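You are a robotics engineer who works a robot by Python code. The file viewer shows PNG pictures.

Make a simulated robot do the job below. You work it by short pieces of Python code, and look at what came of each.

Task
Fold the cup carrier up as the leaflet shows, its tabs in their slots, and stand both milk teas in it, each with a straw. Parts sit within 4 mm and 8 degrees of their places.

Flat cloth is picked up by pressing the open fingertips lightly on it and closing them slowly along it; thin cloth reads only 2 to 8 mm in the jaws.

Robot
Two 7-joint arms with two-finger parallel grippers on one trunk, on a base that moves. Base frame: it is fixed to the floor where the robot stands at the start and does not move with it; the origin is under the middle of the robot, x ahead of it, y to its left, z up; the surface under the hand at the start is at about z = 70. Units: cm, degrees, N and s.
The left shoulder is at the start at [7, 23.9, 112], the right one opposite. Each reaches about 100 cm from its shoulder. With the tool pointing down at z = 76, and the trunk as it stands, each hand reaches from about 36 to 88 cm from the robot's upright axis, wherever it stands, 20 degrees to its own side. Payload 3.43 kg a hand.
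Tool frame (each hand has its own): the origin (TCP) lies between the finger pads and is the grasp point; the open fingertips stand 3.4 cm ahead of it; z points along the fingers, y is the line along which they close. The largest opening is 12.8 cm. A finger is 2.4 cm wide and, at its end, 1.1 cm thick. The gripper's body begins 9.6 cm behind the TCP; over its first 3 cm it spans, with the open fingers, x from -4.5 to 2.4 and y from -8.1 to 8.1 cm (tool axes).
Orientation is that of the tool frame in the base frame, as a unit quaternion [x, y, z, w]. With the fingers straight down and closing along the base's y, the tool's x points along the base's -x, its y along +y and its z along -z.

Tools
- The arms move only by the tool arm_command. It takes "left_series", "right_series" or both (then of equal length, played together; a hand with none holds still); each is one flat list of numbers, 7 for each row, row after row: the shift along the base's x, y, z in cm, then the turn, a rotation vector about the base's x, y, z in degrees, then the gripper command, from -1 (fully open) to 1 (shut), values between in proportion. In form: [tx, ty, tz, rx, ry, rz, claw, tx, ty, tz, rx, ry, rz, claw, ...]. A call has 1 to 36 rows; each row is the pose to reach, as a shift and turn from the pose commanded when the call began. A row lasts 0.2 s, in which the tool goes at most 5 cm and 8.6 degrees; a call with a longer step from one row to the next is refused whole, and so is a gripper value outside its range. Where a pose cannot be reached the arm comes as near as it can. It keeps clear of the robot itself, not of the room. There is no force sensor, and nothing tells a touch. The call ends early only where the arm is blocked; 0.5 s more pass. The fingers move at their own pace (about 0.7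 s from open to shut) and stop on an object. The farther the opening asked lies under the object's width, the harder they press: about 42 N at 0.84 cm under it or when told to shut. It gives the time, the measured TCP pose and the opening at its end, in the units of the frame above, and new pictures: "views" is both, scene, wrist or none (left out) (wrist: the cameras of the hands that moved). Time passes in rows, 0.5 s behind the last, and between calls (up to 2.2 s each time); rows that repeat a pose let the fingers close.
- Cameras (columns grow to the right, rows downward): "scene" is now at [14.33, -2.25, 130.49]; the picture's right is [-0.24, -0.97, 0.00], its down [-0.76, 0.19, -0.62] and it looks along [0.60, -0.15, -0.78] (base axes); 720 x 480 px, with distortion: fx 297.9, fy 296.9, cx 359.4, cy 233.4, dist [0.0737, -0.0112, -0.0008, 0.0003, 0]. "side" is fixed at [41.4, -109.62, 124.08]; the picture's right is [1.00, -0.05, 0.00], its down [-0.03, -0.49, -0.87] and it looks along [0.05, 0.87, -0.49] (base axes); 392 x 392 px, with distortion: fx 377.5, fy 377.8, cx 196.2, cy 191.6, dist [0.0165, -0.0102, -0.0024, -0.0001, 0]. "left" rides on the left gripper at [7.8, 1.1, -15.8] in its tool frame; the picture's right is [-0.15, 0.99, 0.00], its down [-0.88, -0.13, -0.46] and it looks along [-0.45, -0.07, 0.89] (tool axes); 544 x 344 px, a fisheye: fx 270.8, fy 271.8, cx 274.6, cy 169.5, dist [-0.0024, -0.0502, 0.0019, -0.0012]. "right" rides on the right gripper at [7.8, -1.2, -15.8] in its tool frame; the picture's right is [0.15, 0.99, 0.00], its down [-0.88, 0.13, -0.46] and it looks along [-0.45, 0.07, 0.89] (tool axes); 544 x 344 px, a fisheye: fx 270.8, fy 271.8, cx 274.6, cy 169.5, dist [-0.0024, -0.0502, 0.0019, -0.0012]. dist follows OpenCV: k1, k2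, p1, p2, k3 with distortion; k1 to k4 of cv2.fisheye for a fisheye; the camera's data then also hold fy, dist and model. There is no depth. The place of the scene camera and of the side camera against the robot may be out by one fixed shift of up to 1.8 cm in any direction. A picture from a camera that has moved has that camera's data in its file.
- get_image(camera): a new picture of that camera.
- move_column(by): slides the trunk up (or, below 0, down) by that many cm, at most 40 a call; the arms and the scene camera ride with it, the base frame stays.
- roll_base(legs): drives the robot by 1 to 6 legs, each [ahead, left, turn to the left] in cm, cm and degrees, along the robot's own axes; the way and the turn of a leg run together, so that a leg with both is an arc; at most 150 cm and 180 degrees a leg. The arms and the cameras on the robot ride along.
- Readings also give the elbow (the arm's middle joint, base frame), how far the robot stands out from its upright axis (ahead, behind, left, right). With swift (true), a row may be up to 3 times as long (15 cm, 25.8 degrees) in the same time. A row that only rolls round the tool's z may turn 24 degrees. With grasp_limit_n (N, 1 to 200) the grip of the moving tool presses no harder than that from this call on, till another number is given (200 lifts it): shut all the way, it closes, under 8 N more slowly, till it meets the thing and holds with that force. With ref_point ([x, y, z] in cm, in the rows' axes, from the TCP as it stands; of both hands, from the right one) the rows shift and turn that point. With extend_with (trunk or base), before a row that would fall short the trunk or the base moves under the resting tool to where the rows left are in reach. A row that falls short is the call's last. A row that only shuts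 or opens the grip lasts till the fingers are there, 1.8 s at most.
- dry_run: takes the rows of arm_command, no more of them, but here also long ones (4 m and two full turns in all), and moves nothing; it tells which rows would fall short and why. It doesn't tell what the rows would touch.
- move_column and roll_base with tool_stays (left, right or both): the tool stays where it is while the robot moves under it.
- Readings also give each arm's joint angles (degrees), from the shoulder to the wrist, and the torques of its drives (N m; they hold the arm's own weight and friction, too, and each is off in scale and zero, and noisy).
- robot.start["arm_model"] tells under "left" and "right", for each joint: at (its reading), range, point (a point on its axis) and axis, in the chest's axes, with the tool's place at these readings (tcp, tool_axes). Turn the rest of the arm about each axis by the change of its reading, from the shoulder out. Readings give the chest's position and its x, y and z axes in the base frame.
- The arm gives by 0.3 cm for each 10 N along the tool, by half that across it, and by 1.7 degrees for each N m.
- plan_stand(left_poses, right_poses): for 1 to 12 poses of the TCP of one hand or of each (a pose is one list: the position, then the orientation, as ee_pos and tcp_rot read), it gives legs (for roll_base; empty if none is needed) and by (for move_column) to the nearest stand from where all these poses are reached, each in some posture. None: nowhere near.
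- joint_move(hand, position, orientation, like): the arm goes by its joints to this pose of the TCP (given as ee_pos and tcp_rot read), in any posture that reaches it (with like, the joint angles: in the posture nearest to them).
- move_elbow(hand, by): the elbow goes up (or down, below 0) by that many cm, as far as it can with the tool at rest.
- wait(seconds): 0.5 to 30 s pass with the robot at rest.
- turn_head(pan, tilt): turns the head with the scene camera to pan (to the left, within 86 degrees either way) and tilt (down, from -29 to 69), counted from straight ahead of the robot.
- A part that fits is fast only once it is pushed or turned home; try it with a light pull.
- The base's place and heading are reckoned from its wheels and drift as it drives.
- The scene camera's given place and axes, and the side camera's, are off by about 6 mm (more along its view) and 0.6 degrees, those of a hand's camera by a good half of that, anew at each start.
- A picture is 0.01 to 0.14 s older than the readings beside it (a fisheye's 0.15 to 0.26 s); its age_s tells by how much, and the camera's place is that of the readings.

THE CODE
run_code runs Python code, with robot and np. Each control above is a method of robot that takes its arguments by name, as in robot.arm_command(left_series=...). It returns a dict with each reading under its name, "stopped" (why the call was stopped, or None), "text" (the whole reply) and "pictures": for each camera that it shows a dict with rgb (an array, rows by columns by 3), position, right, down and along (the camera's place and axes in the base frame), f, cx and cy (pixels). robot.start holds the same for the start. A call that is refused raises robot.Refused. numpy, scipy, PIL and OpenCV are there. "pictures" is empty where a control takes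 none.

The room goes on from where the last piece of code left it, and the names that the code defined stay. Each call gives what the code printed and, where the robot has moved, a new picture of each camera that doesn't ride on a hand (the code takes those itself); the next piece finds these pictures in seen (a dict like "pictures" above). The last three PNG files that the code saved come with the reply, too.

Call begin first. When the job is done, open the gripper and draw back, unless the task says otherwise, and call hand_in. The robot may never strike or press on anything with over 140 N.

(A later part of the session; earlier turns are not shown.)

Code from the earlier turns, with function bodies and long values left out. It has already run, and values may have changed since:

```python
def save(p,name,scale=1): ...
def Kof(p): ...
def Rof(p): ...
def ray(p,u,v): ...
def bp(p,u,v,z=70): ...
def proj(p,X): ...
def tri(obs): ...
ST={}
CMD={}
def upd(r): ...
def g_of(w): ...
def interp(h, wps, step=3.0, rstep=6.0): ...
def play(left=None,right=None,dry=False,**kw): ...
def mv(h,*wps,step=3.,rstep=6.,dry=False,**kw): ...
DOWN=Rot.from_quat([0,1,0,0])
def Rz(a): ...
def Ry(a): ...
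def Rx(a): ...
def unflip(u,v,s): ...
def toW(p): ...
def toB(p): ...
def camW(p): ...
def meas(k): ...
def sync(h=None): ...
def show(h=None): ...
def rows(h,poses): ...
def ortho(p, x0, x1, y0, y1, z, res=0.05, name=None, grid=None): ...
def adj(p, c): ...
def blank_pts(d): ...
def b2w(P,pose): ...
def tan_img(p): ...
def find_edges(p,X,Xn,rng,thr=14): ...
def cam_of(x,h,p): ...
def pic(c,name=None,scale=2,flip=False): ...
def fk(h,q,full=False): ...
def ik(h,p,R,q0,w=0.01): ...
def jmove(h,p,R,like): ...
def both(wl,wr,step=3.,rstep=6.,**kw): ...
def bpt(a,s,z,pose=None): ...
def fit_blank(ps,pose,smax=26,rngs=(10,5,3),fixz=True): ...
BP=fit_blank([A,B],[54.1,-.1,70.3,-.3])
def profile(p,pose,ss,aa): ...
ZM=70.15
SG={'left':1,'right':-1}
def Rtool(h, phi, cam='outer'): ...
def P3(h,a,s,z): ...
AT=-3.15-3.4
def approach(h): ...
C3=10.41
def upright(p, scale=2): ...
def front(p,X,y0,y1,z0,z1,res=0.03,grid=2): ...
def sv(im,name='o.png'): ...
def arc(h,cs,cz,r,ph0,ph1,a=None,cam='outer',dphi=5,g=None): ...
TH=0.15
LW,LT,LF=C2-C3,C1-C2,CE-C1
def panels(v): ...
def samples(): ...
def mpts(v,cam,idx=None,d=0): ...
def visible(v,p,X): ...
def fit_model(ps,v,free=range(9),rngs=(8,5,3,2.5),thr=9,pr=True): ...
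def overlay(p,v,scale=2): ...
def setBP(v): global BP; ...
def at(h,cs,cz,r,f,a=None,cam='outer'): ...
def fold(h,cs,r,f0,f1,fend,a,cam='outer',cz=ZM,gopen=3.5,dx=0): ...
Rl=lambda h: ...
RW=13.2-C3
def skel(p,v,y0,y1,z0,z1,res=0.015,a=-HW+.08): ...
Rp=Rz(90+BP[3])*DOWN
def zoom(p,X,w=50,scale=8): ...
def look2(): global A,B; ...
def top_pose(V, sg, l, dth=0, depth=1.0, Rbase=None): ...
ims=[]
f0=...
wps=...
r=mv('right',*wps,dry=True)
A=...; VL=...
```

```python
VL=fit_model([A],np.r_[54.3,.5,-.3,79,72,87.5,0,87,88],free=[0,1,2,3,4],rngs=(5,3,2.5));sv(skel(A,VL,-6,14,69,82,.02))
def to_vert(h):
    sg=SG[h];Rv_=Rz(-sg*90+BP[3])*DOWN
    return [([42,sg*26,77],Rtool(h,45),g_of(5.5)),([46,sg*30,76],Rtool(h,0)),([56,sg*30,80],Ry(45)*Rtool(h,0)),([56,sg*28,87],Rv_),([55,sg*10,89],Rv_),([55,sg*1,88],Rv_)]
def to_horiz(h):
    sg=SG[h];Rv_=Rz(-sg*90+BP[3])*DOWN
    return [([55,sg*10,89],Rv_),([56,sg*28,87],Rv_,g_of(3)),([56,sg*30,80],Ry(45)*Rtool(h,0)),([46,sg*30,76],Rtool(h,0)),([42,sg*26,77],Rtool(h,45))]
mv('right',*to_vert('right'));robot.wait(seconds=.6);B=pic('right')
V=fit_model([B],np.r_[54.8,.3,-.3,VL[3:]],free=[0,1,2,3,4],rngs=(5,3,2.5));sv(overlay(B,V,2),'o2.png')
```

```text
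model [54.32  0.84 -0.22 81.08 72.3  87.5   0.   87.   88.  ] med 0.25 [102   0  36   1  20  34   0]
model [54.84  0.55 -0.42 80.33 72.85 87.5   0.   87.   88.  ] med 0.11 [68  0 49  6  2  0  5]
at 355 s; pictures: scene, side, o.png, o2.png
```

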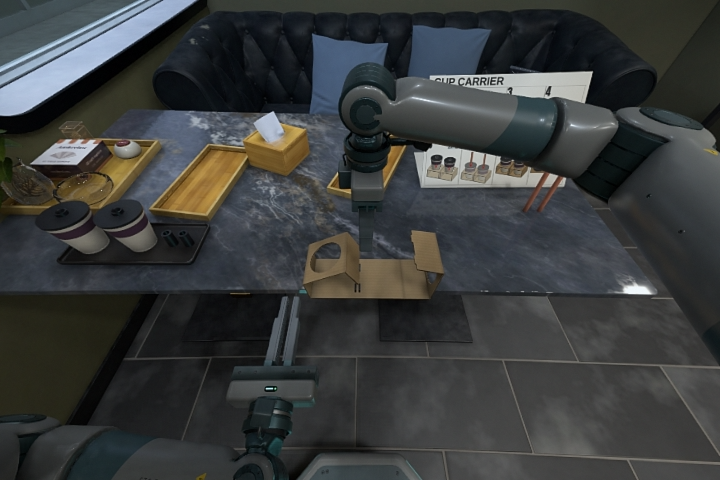

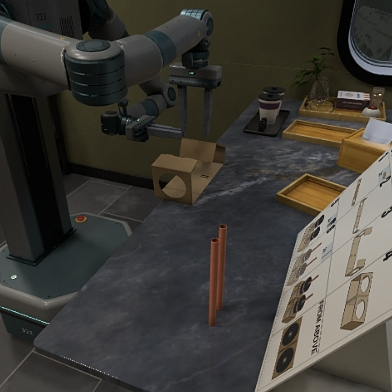

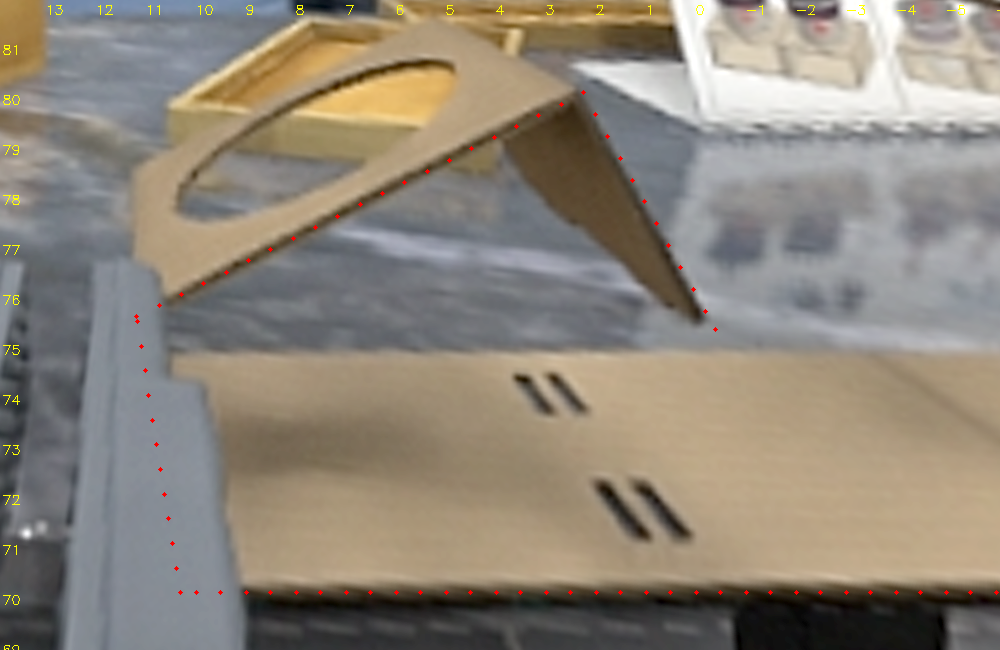

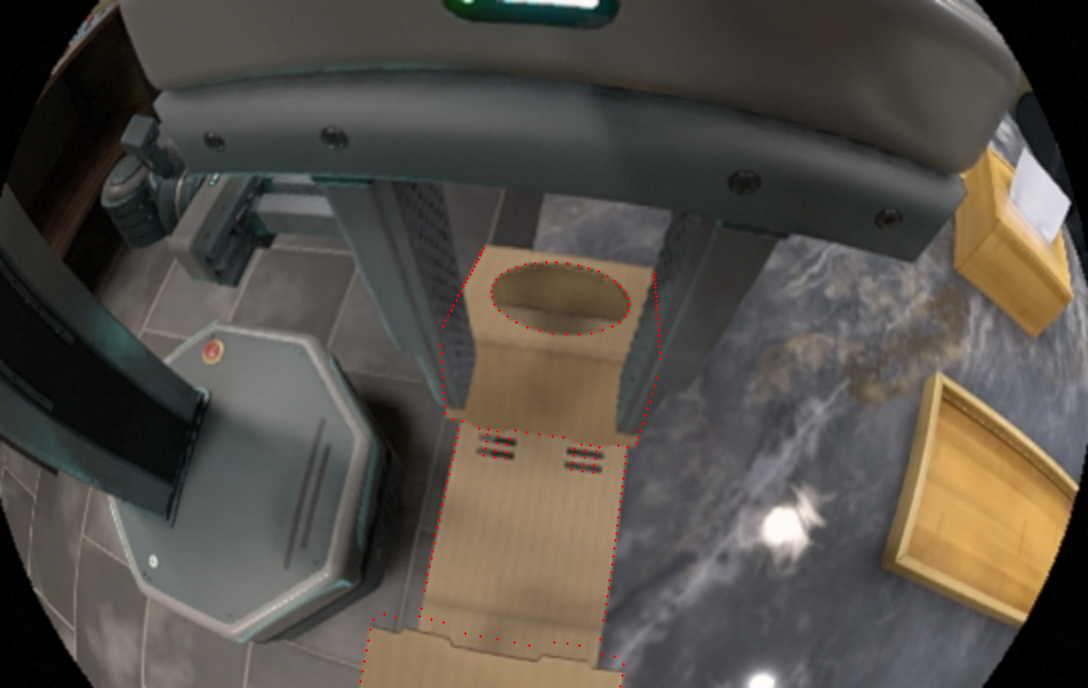

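```python
setBP([54.5,0.45,-0.35])
mv('left',at('left',C3,ZM+.1,RW,81,AT-4.5)+(g_of(2.5),3),at('left',C3,ZM+.1,RW,81)+(None,4),(None,None,g_of(1.0),2),(None,None,1.,4),grasp_limit_n=25);show('left')
setBP([54.5,0.1,-0.3])
mv('left',*arc('left',C3,ZM+.1,RW,81,88.5,AT,dphi=1.5));show('left')
XP=np.array([55.1,1.85])
mv('right',([XP[0],XP[1]+.4,83.5],Rp),([XP[0],XP[1]+.1,81],Rp,None,5),([XP[0],XP[1],79.7],Rp,None,5));show('right');look2()
sv(skel(A,np.r_[54.4,.35,-.3,90,90,90,0,88,88],-4,13,69,79),'o2.png')
```

```text
left pos [47.94 11.49 73.18] err [-0.08  0.16  0.17] rerr [-0.36  0.3  -0.08] gap 0.18 q [27.1, 33.9, -93.3, 122.6, -64.6, -91.3, -78.3] elb [23.81 44.95 77.99] tq [12.33, 3.0, 3.12, 8.37, -1.82, -0.02, 0.32]
left pos [47.93 10.81 73.01] err [-0.08  0.19 -0.03] rerr [-0.23 -0.03  0.39] gap 0.18 q [27.6, 32.5, -94.0, 121.8, -64.7, -92.5, -86.2] elb [24.41 44.29 77.46] tq [11.53, 2.27, 2.04, 7.53, -1.13, 0.26, 0.29]
right pos [55.03  1.87 79.77] err [-0.07  0.02  0.07] rerr [-0.29  0.19  0.  ] gap 5.5 q [77.0, 14.3, -84.8, 99.6, 77.8, -94.2, -4.9] elb [ 48.44 -31.   101.96] tq [19.41, 0.2, 11.42, 2.17, -0.02, 0.15, -0.17]
at 363 s; pictures: scene, side, o.png, o2.png
```

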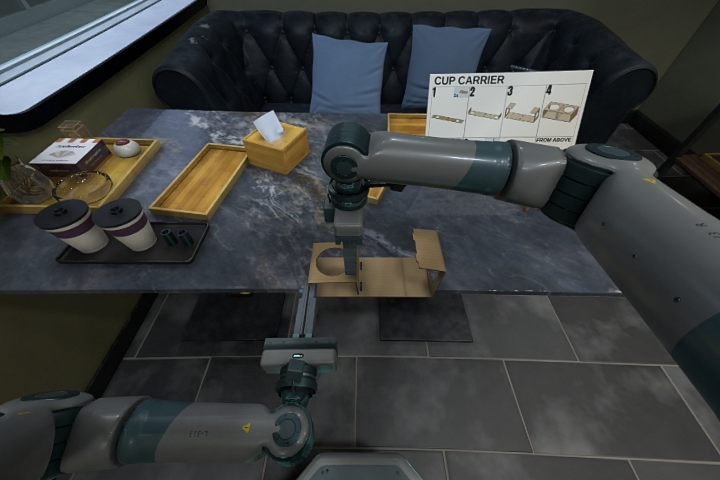

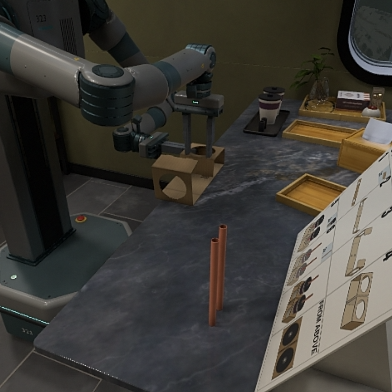

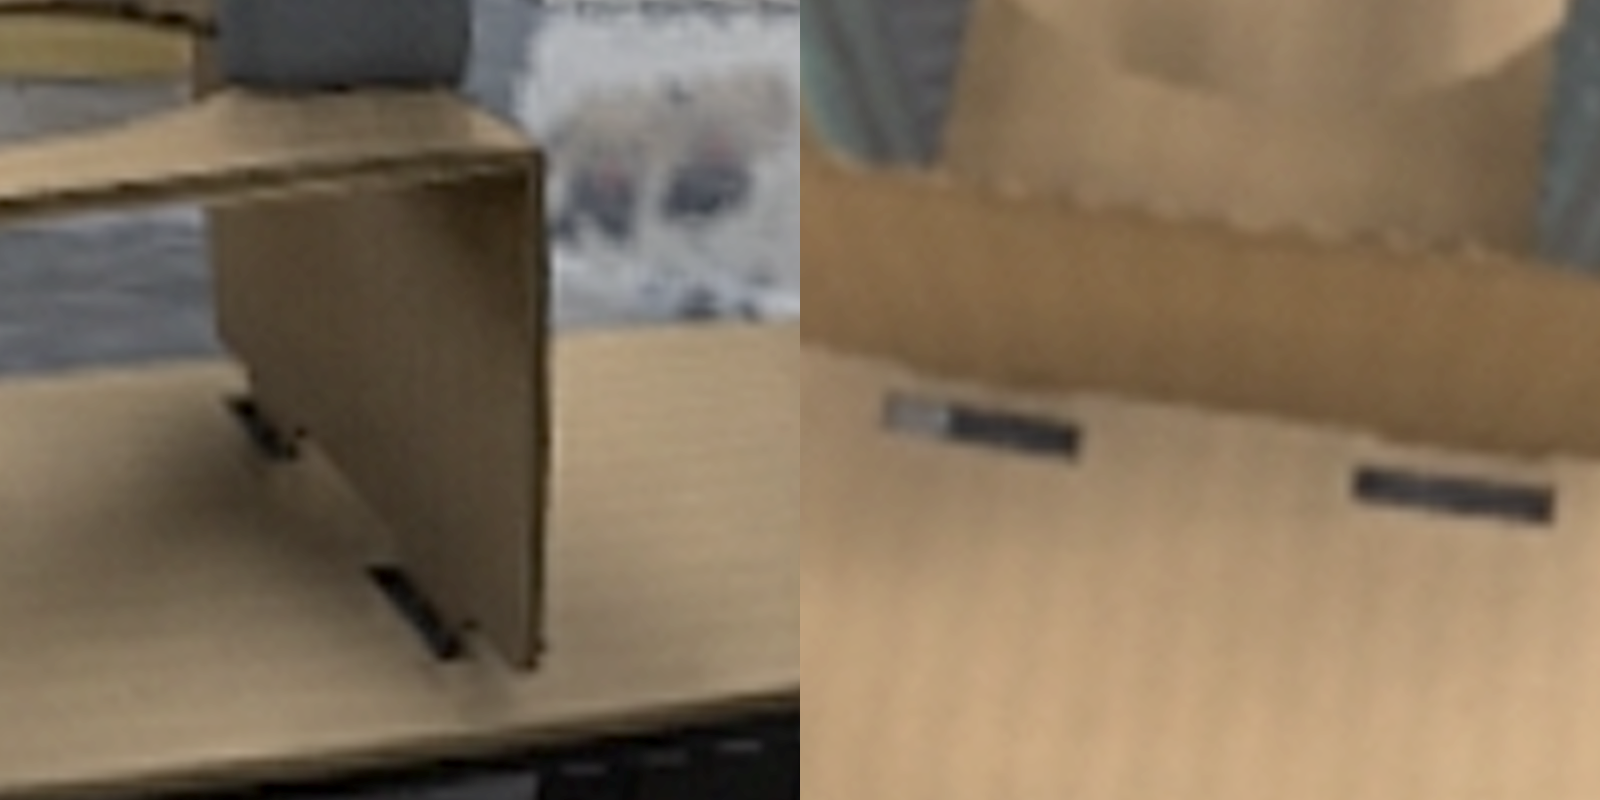

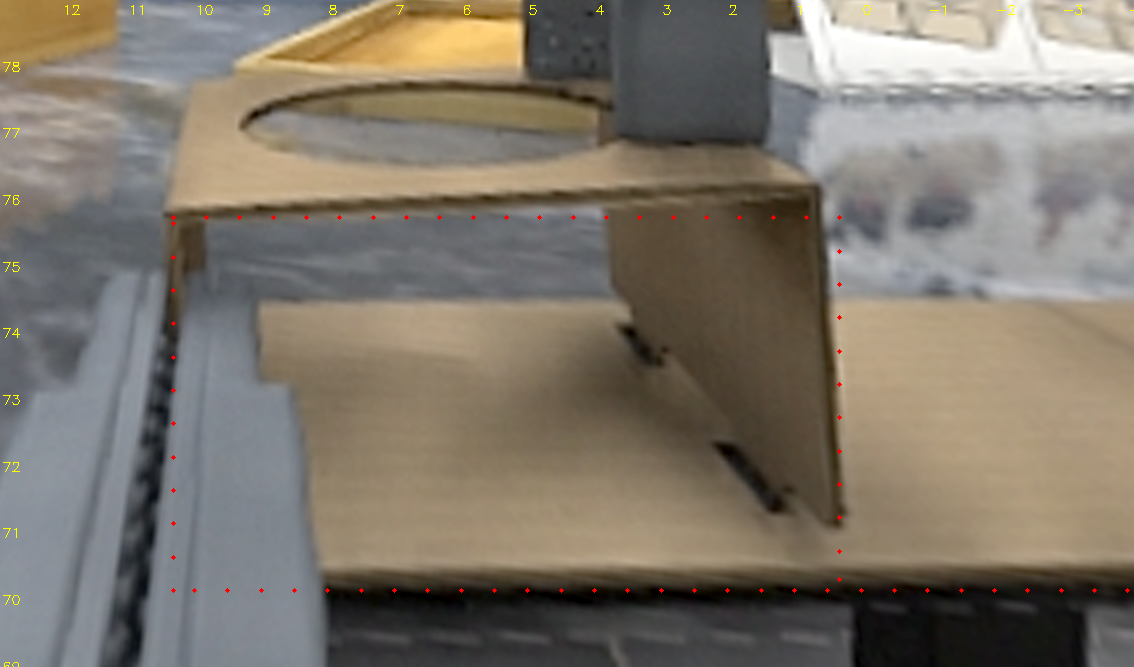

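```python
both(arc('left',C3,ZM+.1,RW,88.5,86.3,AT,dphi=.6),[([XP[0],XP[1]+.2,79.7],Rp,None,4)])
mv('right',([XP[0],XP[1]+.2,79.5],Rp,None,3));show();look2()
```

```text
left pos [47.94 10.89 73.05] err [-0.06  0.17  0.02] rerr [-0.19 -0.01  0.04] gap 0.18 q [27.3, 32.7, -93.6, 121.8, -64.9, -92.0, -84.0] elb [24.26 44.59 77.19] tq [11.1, 3.19, 2.24, 7.66, -1.04, -0.03, 0.33]
right pos [55.07  2.01 79.51] err [-0.03 -0.04  0.01] rerr [-0.29  0.19  0.  ] gap 5.5 q [76.9, 14.1, -84.9, 99.4, 77.6, -94.1, -4.9] elb [ 48.61 -30.91 101.76] tq [19.3, 0.33, 11.32, 2.29, 0.06, 0.15, -0.16]
at 366 s; pictures: scene, side, o.png
```

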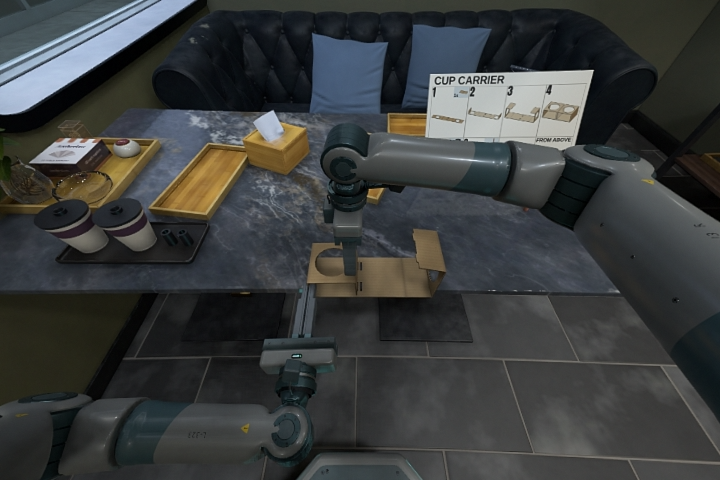

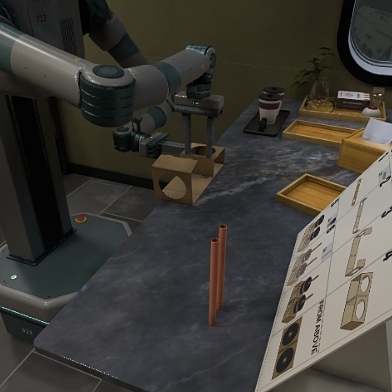

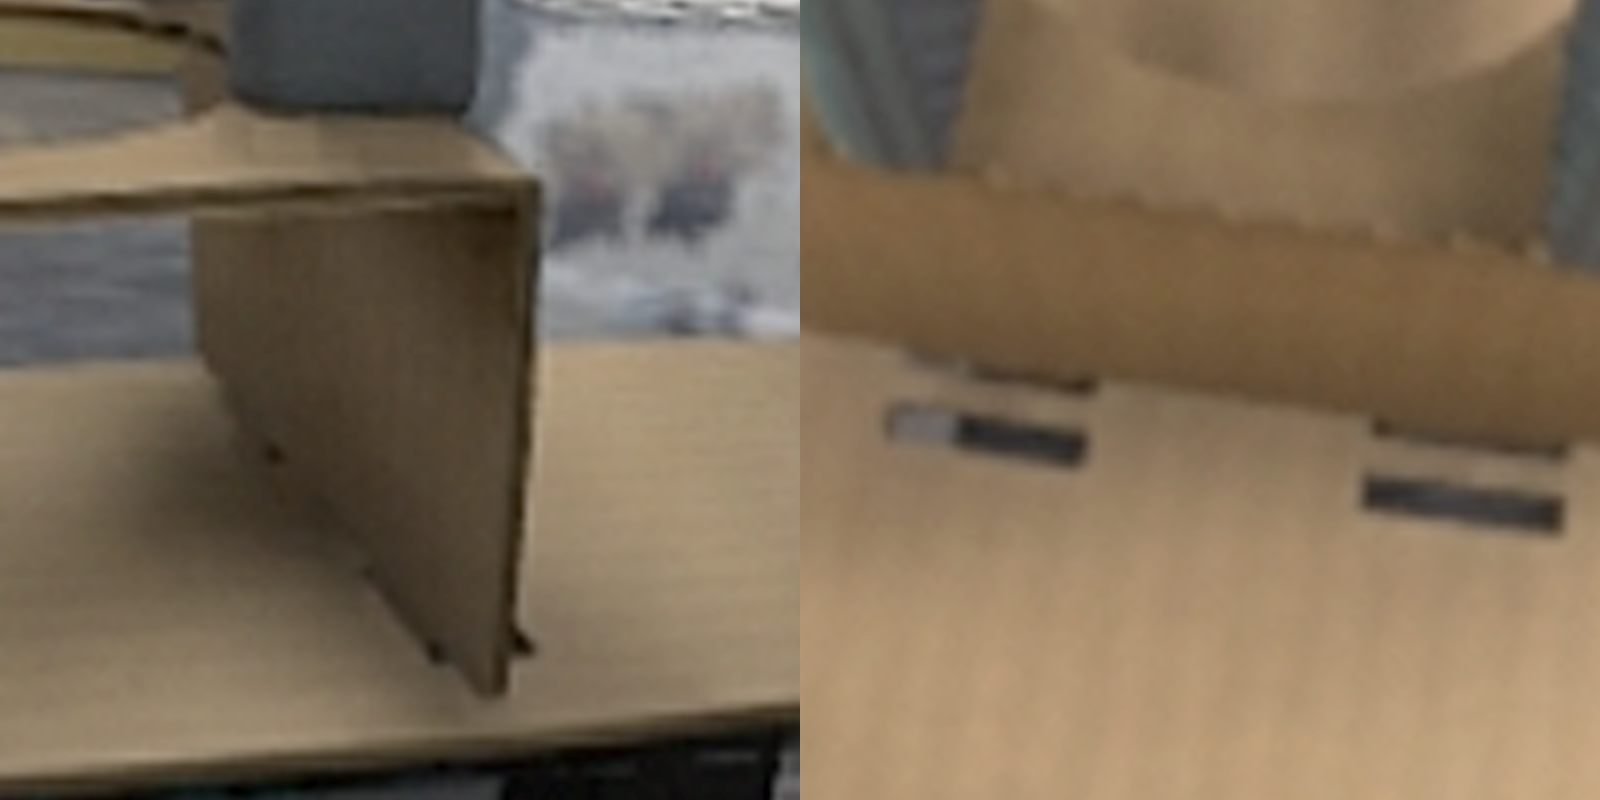

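```python
both(arc('left',C3,ZM+.1,RW,86.3,87.2,AT,dphi=.3),[([XP[0],XP[1]+.12,79.25],Rp,None,3)])
both(arc('left',C3,ZM+.1,RW,87.2,89.8,AT,dphi=.6),[([XP[0],XP[1]-.12,79.2],Rp,None,5)])
mv('right',([XP[0],XP[1]-.12,79.05],Rp,None,3));show();robot.wait(seconds=1)
V90=np.r_[54.4,.35,-.3,90,90,90,0,88,88]
A=pic('left');ims=[skel(A,V90,-4,13,69,78,.018)]
mv('right',([XP[0],XP[1]-.12,79.8],Rp,None,6),([XP[0],XP[1]-.12,81.5],Rp,None,3));robot.wait(seconds=1)
A=pic('left');ims.append(skel(A,V90,-4,13,69,78,.018))
mv('left',(None,None,g_of(.7),4),(None,None,g_of(2.5),4));robot.wait(seconds=2)
A=pic('left');ims.append(skel(A,V90,-4,13,69,78,.018));sv(np.vstack(ims))
```

```text
left pos [47.87 10.71 73.15] err [-0.13  0.15  0.11] rerr [-0.96  0.    0.14] gap 0.21 q [27.4, 32.5, -93.8, 121.9, -64.7, -92.3, -86.8] elb [23.96 44.   77.46] tq [10.42, 2.75, 1.73, 7.24, -1.03, 0.41, -0.21]
right pos [55.08  1.85 79.17] err [-0.02  0.12  0.12] rerr [-0.06 -0.1   0.  ] gap 5.5 q [76.6, 14.5, -84.9, 99.7, 77.2, -93.7, -5.2] elb [ 48.19 -31.49 101.48] tq [17.53, 0.57, 9.45, 1.95, 0.12, -0.15, -0.19]
at 378 s; pictures: scene, side, o.png
```

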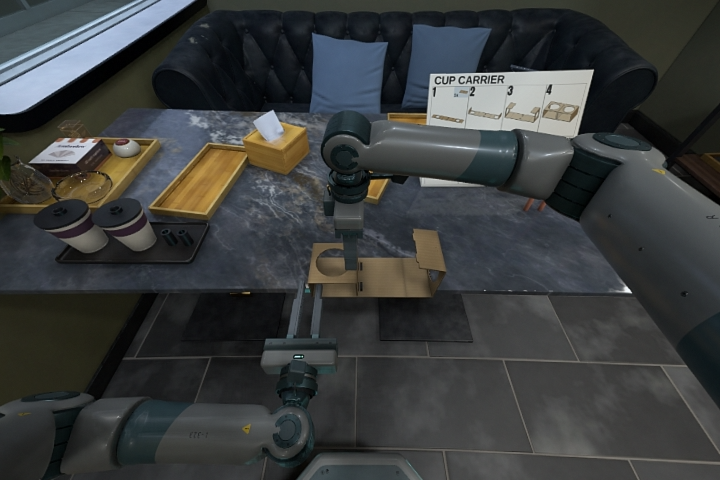

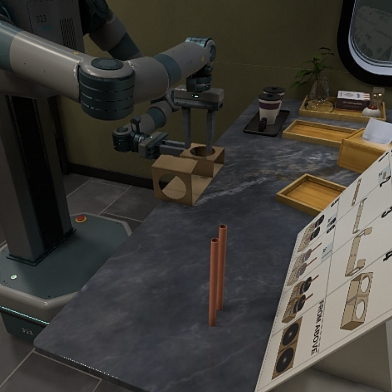

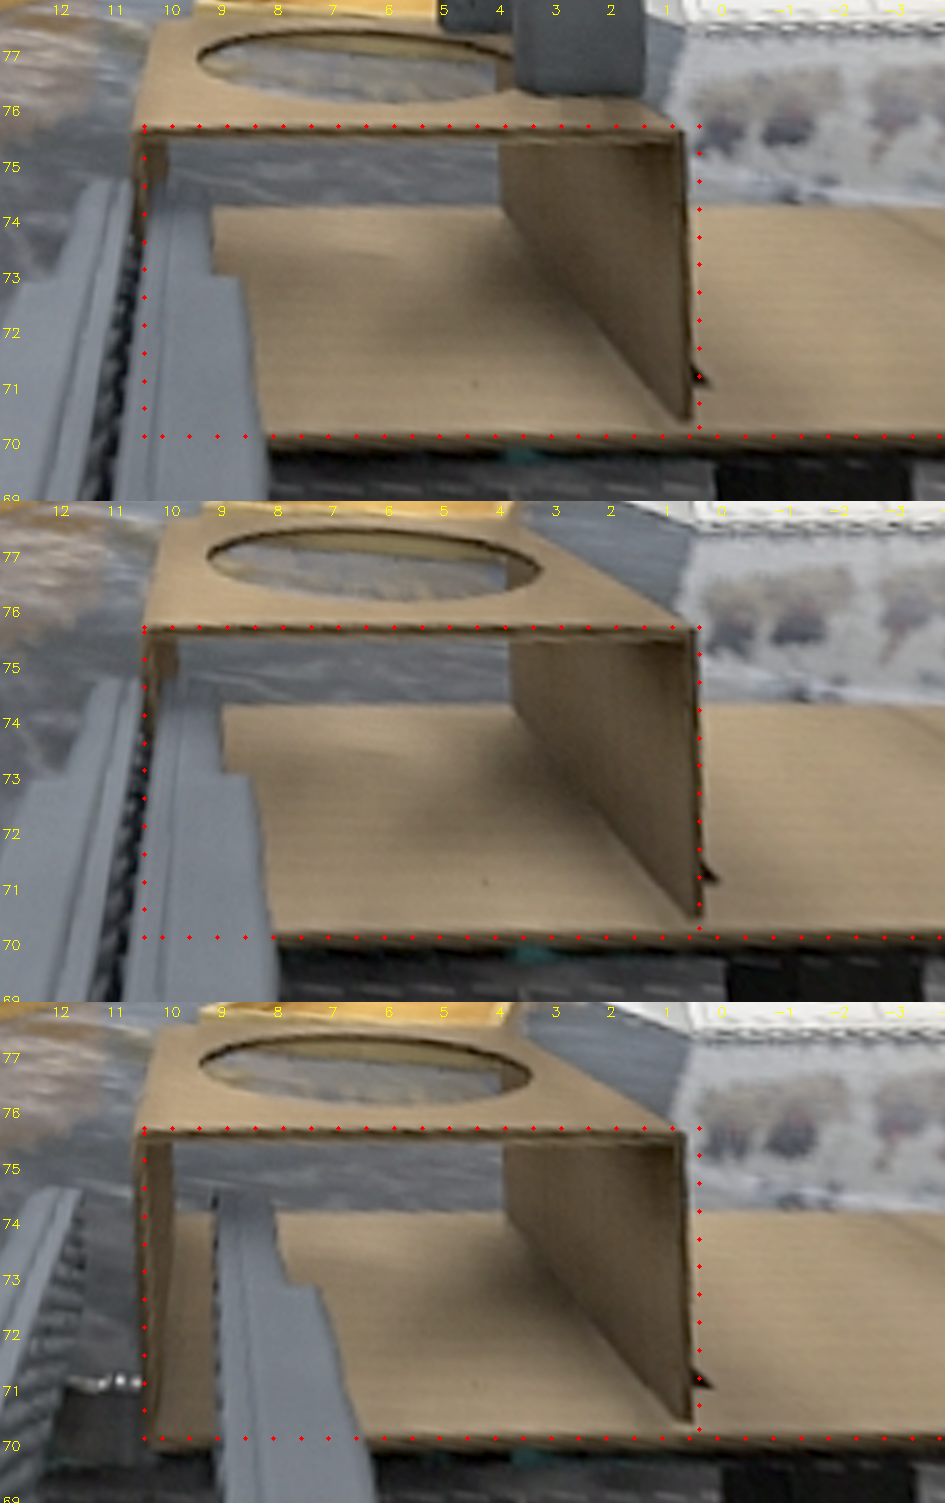

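```python
mv('right',([XP[0],0,88],Rp))
mv('left',(None,None,g_of(1.0),2),(None,None,1.,4),grasp_limit_n=25)
mv('left',*arc('left',C3,ZM+.1,RW,89.8,86,AT,dphi=1));show('left');robot.wait(seconds=.5)
A=pic('left');sv(skel(A,V90,-14,13,69,79,.02))
```

```text
left pos [47.95 10.84 73.16] err [-0.06  0.1   0.13] rerr [0.06 0.24 0.21] gap 0.19 q [27.4, 32.7, -93.9, 122.0, -64.6, -92.3, -83.9] elb [24.05 44.61 77.71] tq [11.65, 2.89, 3.21, 8.91, -1.91, 0.08, 0.32]
at 383 s; pictures: scene, side, o.png
```

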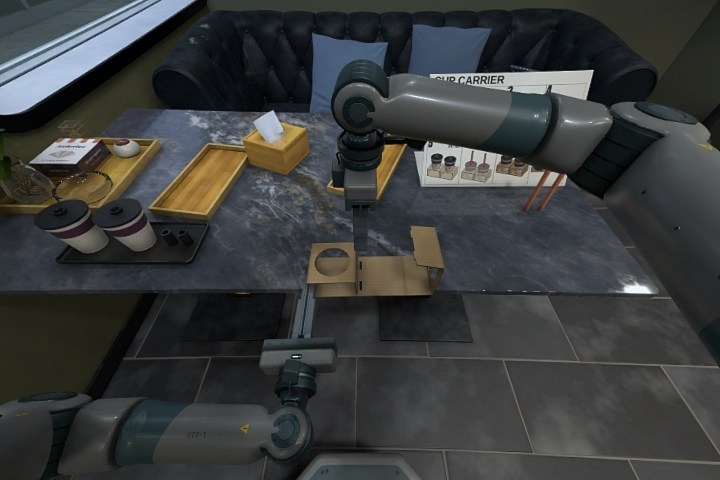

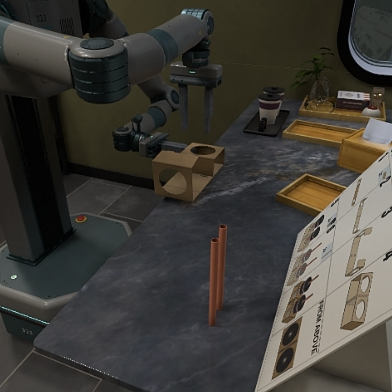

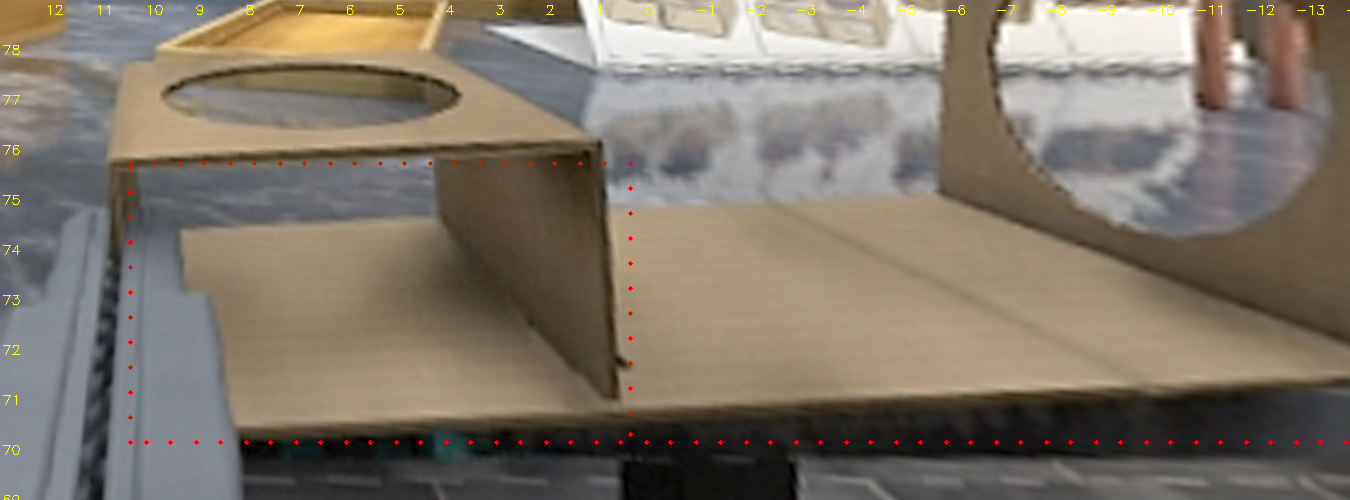

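```python
mv('left',*arc('left',C3,ZM+.1,RW,86,89.3,AT,dphi=1),(None,None,g_of(.8),3),(None,None,g_of(2.5),3))
mv('left',(CMD['left'][0]+[-4.5,0,0],None,None,3),(P3('left',AT-6,13,77),Rtool('left',90),None,3))
wr=to_horiz('right')+[(P3('right',AT-5.5,13,78),Rtool('right',90),g_of(3))]
mv('right',*wr)
wl=to_vert('left');r=mv('left',*wl,dry=True)
if 'every row' in r['text']:
    mv('left',*wl);show();robot.wait(seconds=.6)
    A,B=pic('left'),pic('right');V0=np.r_[54.8,.3,-.3,89.5,90.5,89.5,0,87,87]
    VL=fit_model([A],V0,free=[0,1,2,3,7,8],rngs=(5,3,2.5));VR=fit_model([B],V0,free=[0,1,2,7,8],rngs=(5,3,2.5));sv(np.vstack([overlay(A,VL,2),overlay(B,VR,2)]))
```

```text
every row is in reach
left pos [54.82  0.99 87.99] err [-0.18 -0.01 -0.01] rerr [-0.1   0.06  0.22] gap 5.49 q [83.2, 17.6, -79.9, 103.8, 85.5, -99.3, -5.1] elb [ 48.76  34.26 106.47] tq [26.43, -1.39, 7.76, 2.34, -0.76, 0.11, 0.31]
right pos [ 42.46 -12.87  78.06] err [ 0.07 -0.04  0.06] rerr [-0.08 -0.02 -0.27] gap 2.97 q [24.0, 35.5, -95.4, 134.1, -70.1, -97.7, -96.4] elb [ 21.7  -46.14  77.49] tq [6.09, 4.52, 3.85, 6.8, -1.42, 0.39, -0.12]
model [54.8   0.4   0.03 89.86 90.5  89.5   0.   71.23 89.56] med 0.16 [20  0 62  0 12 19  0]
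model [54.85  0.07 -0.03 89.5  90.5  89.5   0.   89.84 85.68] med 0.29 [67 15 69 17 18  0  1]
at 408 s; pictures: scene, side, o.png
```

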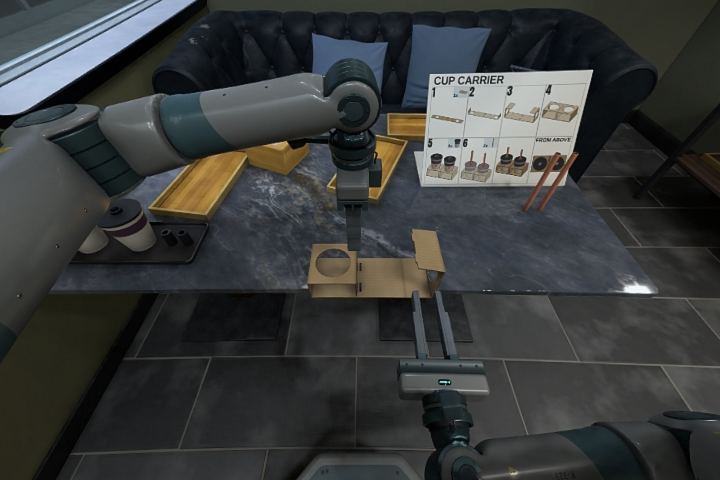

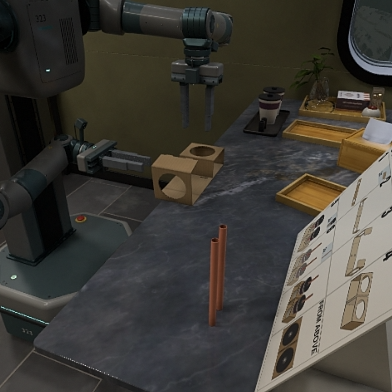

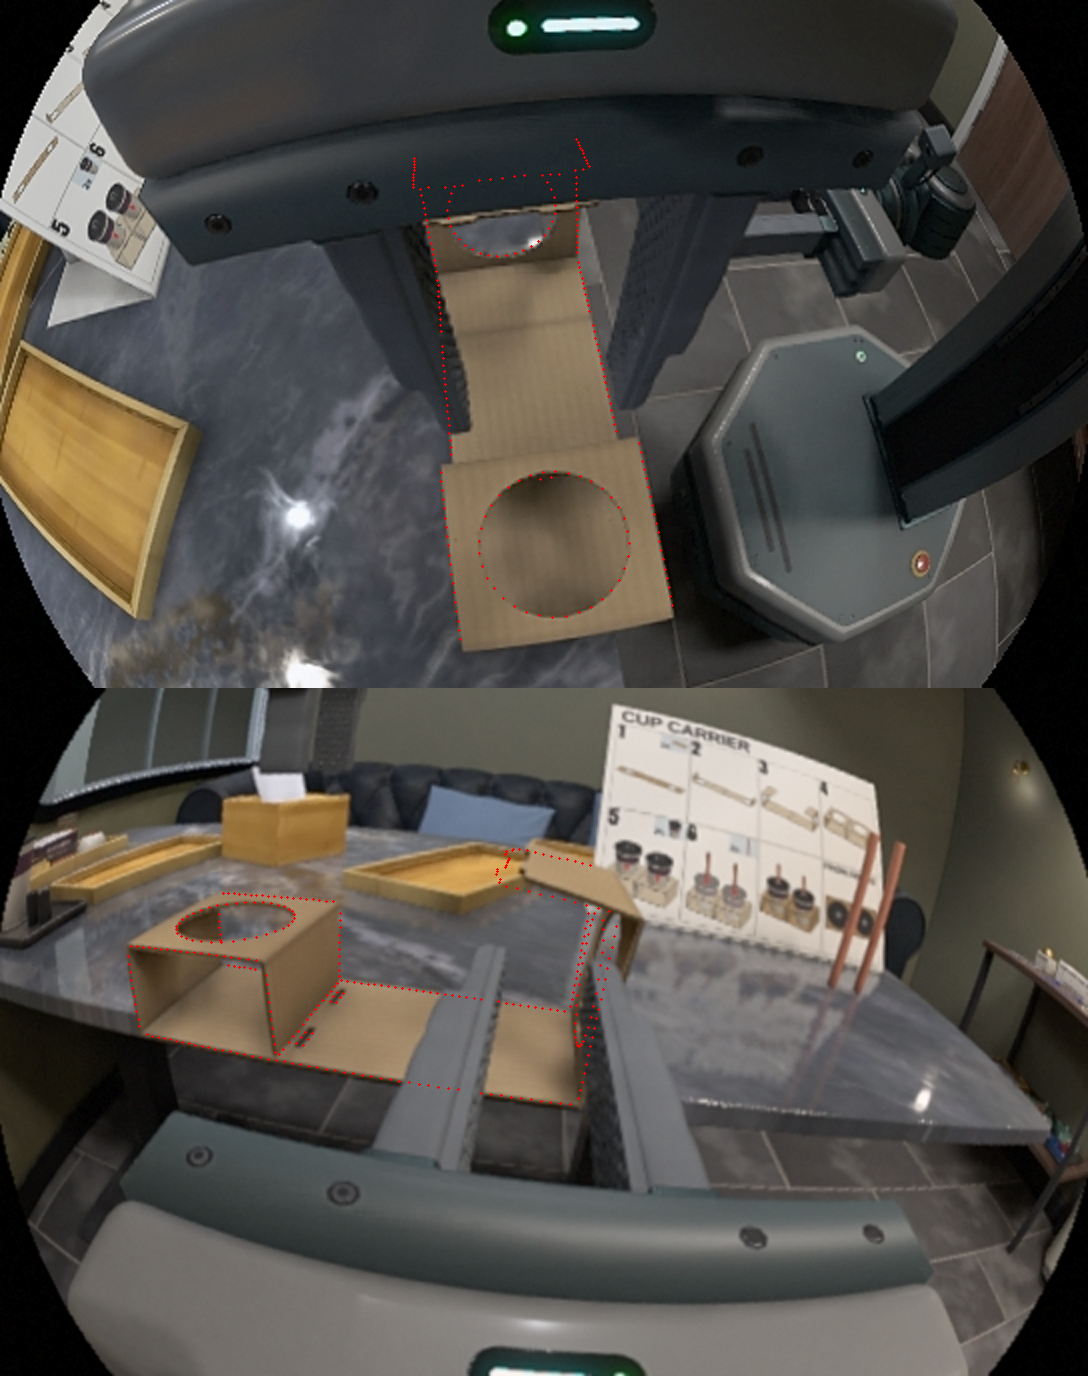

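```python
setBP([54.82,0.25,-0.05]);ATR=-7.1;h='right'
mv(h,(P3(h,ATR-4.5,14,74),None,g_of(3),3),(P3(h,ATR-4,13.2,ZM),Rtool(h,0)),(P3(h,ATR,13.2,ZM),None,None,4));show(h)
mv(h,(None,None,g_of(1.0),2),(None,None,1.,4),grasp_limit_n=25);show(h)
mv(h,*arc(h,C3,ZM+.05,RW,0,75,ATR));show(h);robot.wait(seconds=.6)
A,B=pic('left'),pic('right');V0=np.r_[54.82,.2,-.05,89.5,90.5,89.5,75,87,87]
VL=fit_model([A],V0,free=[0,1,2,7,8],rngs=(5,3,2.5));VR=fit_model([B],V0,free=[0,1,2],rngs=(5,3,2.5));sv(skel(B,VR,-13,4,69,80));sv(overlay(A,VL,2),'o2.png')
```

```text
right pos [ 47.68 -12.92  70.24] err [-0.03  0.02  0.09] rerr [-0.05  0.22 -0.19] gap 2.97 q [17.7, 34.9, -83.9, 118.6, -69.3, -83.3, 4.3] elb [ 18.69 -45.89  75.71] tq [6.57, 4.8, 4.85, 6.59, -1.3, 0.14, -0.14]
right pos [ 47.68 -12.98  70.22] err [-0.03 -0.03  0.07] rerr [ 0.02 -0.11 -0.08] gap 0.16 q [17.6, 35.0, -83.8, 118.5, -69.5, -83.2, 4.5] elb [ 18.69 -45.89  75.71] tq [5.84, 4.6, 5.07, 7.08, -1.45, 0.05, -0.17]
right pos [ 47.67 -10.75  72.98] err [-0.04  0.13  0.09] rerr [ 0.39 -0.03 -0.1 ] gap 0.18 q [26.9, 32.6, -93.8, 121.7, -65.3, -92.7, -72.4] elb [ 23.97 -44.17  77.57] tq [7.48, 3.7, 4.89, 6.3, -1.0, 0.12, -0.31]
model [ 54.77   0.47   0.28  89.5   90.5   89.5   75.    72.03 112.47] med 0.18 [ 0  0 59  0  0 23  0]
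model [54.79  0.26  0.62 89.5  90.5  89.5  75.   87.   87.  ] med 0.45 [60 15 29  8  0  7  1]
at 419 s; pictures: scene, side, o.png, o2.png
```

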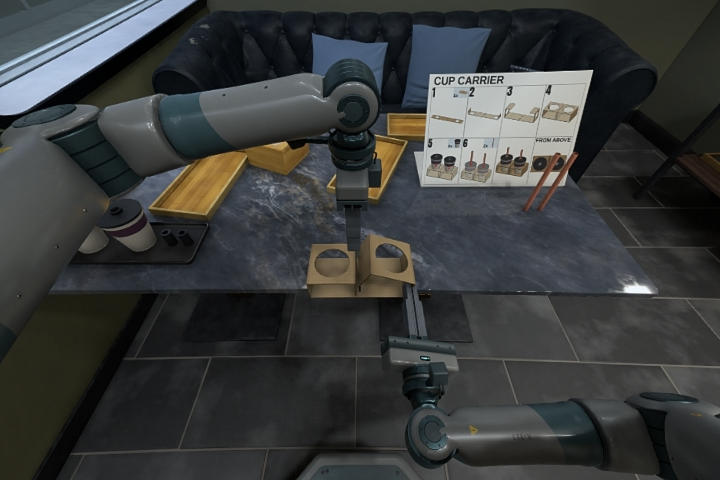

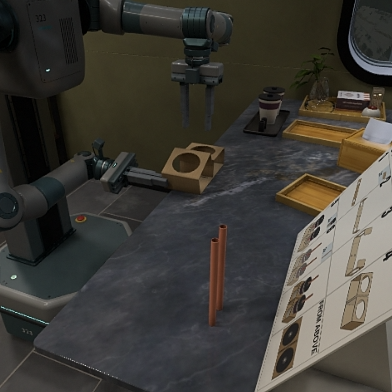

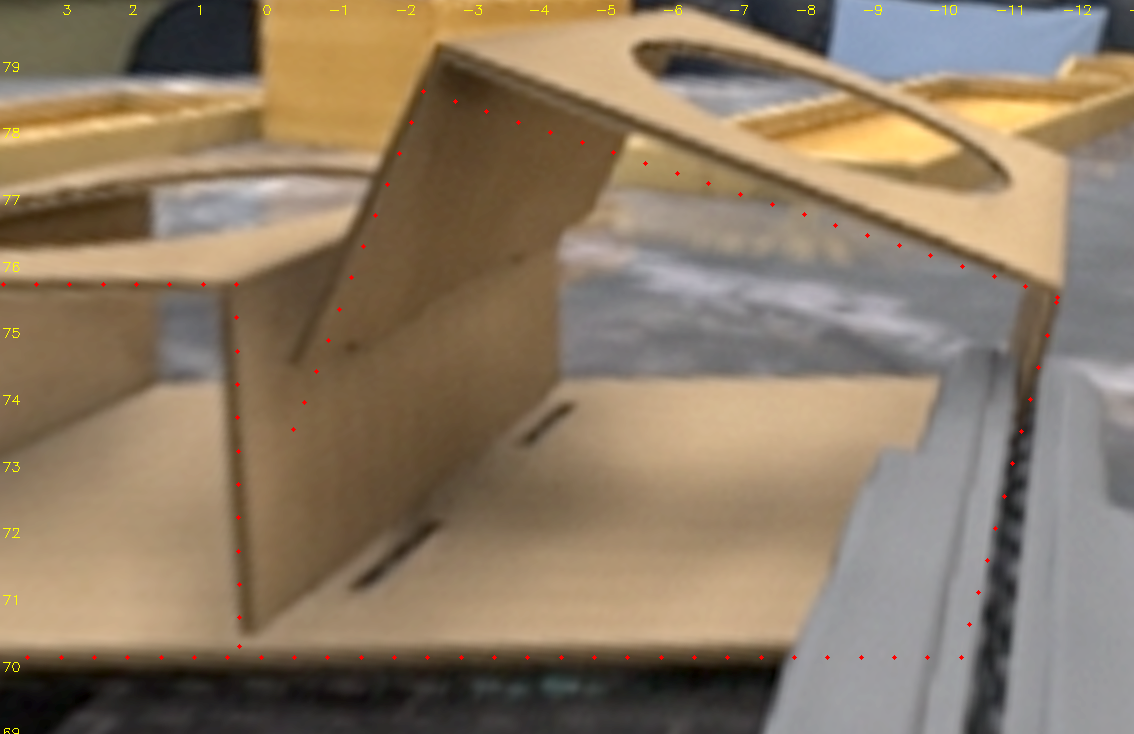

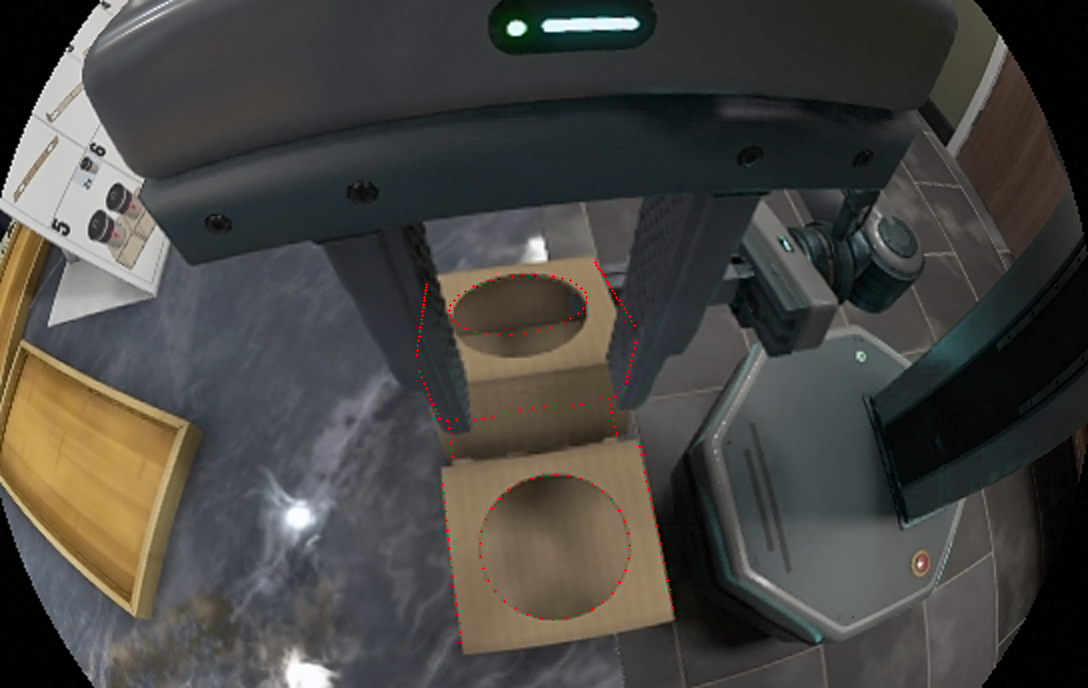

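```python
from scipy.optimize import fsolve
def chain(ph,t2,t1):
    u=lambda f:np.array([np.cos(np.radians(f)),np.sin(np.radians(f))])
    c2=np.array([C3,0])+LW*u(ph);c1=c2+LT*u(ph+t2);return c2,c1,c1+(LF+.3)*u(ph+t2+t1)
def solve(hh,t1,s=0.46):
    return fsolve(lambda z:chain(z[0],z[1],t1)[2]-[s,hh],[85,90])
for hh in(4.2,3,2,1,.45,.2,-.14):
    z=solve(hh,86.8);print(hh,z,chain(*z,86.8)[1])
print(chain(74.6,83.5,86.8))
RpL=Rz(-90+BP[3])*DOWN;XL=55.25;Y0=0.3
def fing(c1,dz=0): return np.array([XL,Y0-(c1[0]+1.05),ZM+c1[1]+TH+3.4+dz])
c1=chain(74.6,83.5,86.8)[1]
mv('left',(fing(c1,2),RpL,g_of(5.5)),(fing(c1,.2),RpL,None,3))
wl=[];wr=[]
for hh in np.linspace(4.0,.55,12):
    z=solve(hh,86.8,.55);wl.append((fing(chain(*z,86.8)[1]),RpL,None,1));wr.append(at('right',C3,ZM+.05,RW,z[0]+.3,ATR)+(None,1));PH=z[0]+.3
both(wl,wr);show();print(PH)
def look3():
    global A,B
    robot.wait(seconds=.6);A,B=pic('left'),pic('right')
    sv(np.hstack([zoom(B,[54,0,72],50),zoom(A,[54.6,0,75],50)]));sv(skel(B,VR9,-13,4,69,79),'o2.png')
VR9=np.r_[VR[:3],90,90,90,90,90,90];look3()
```

```text
4.2 [71.23 85.08] [3.05 9.31]
3 [73.23 89.26] [2.49 8.36]
2 [76.12 91.76] [1.97 7.53]
1 [80.17 93.29] [1.43 6.65]
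0.45 [82.89 93.7 ] [1.12 6.14]
0.2 [84.24 93.78] [0.98 5.91]
-0.14 [86.19 93.79] [0.78 5.58]
(array([11.89,  5.39]), array([2.62, 9.12]), array([0.19, 3.93]))
left pos [55.2  -1.98 79.96] err [-0.05  0.04  0.03] rerr [-0.19  0.12 -0.13] gap 5.49 q [77.6, 14.0, -85.1, 99.4, 78.3, -93.5, -5.8] elb [ 48.01  31.36 102.21] tq [26.14, -1.25, 7.97, 3.46, -0.7, 0.07, 0.37]
right pos [ 47.74 -10.56  72.85] err [ 0.03 -0.01 -0.11] rerr [0.45 0.03 0.16] gap 0.18 q [28.1, 32.3, -95.1, 121.7, -64.8, -93.8, -78.9] elb [ 24.88 -44.26  77.33] tq [7.96, 2.65, 4.84, 6.52, -1.16, 0.22, -0.29]
81.67095975067852
at 424 s; pictures: scene, side, o.png, o2.png
```

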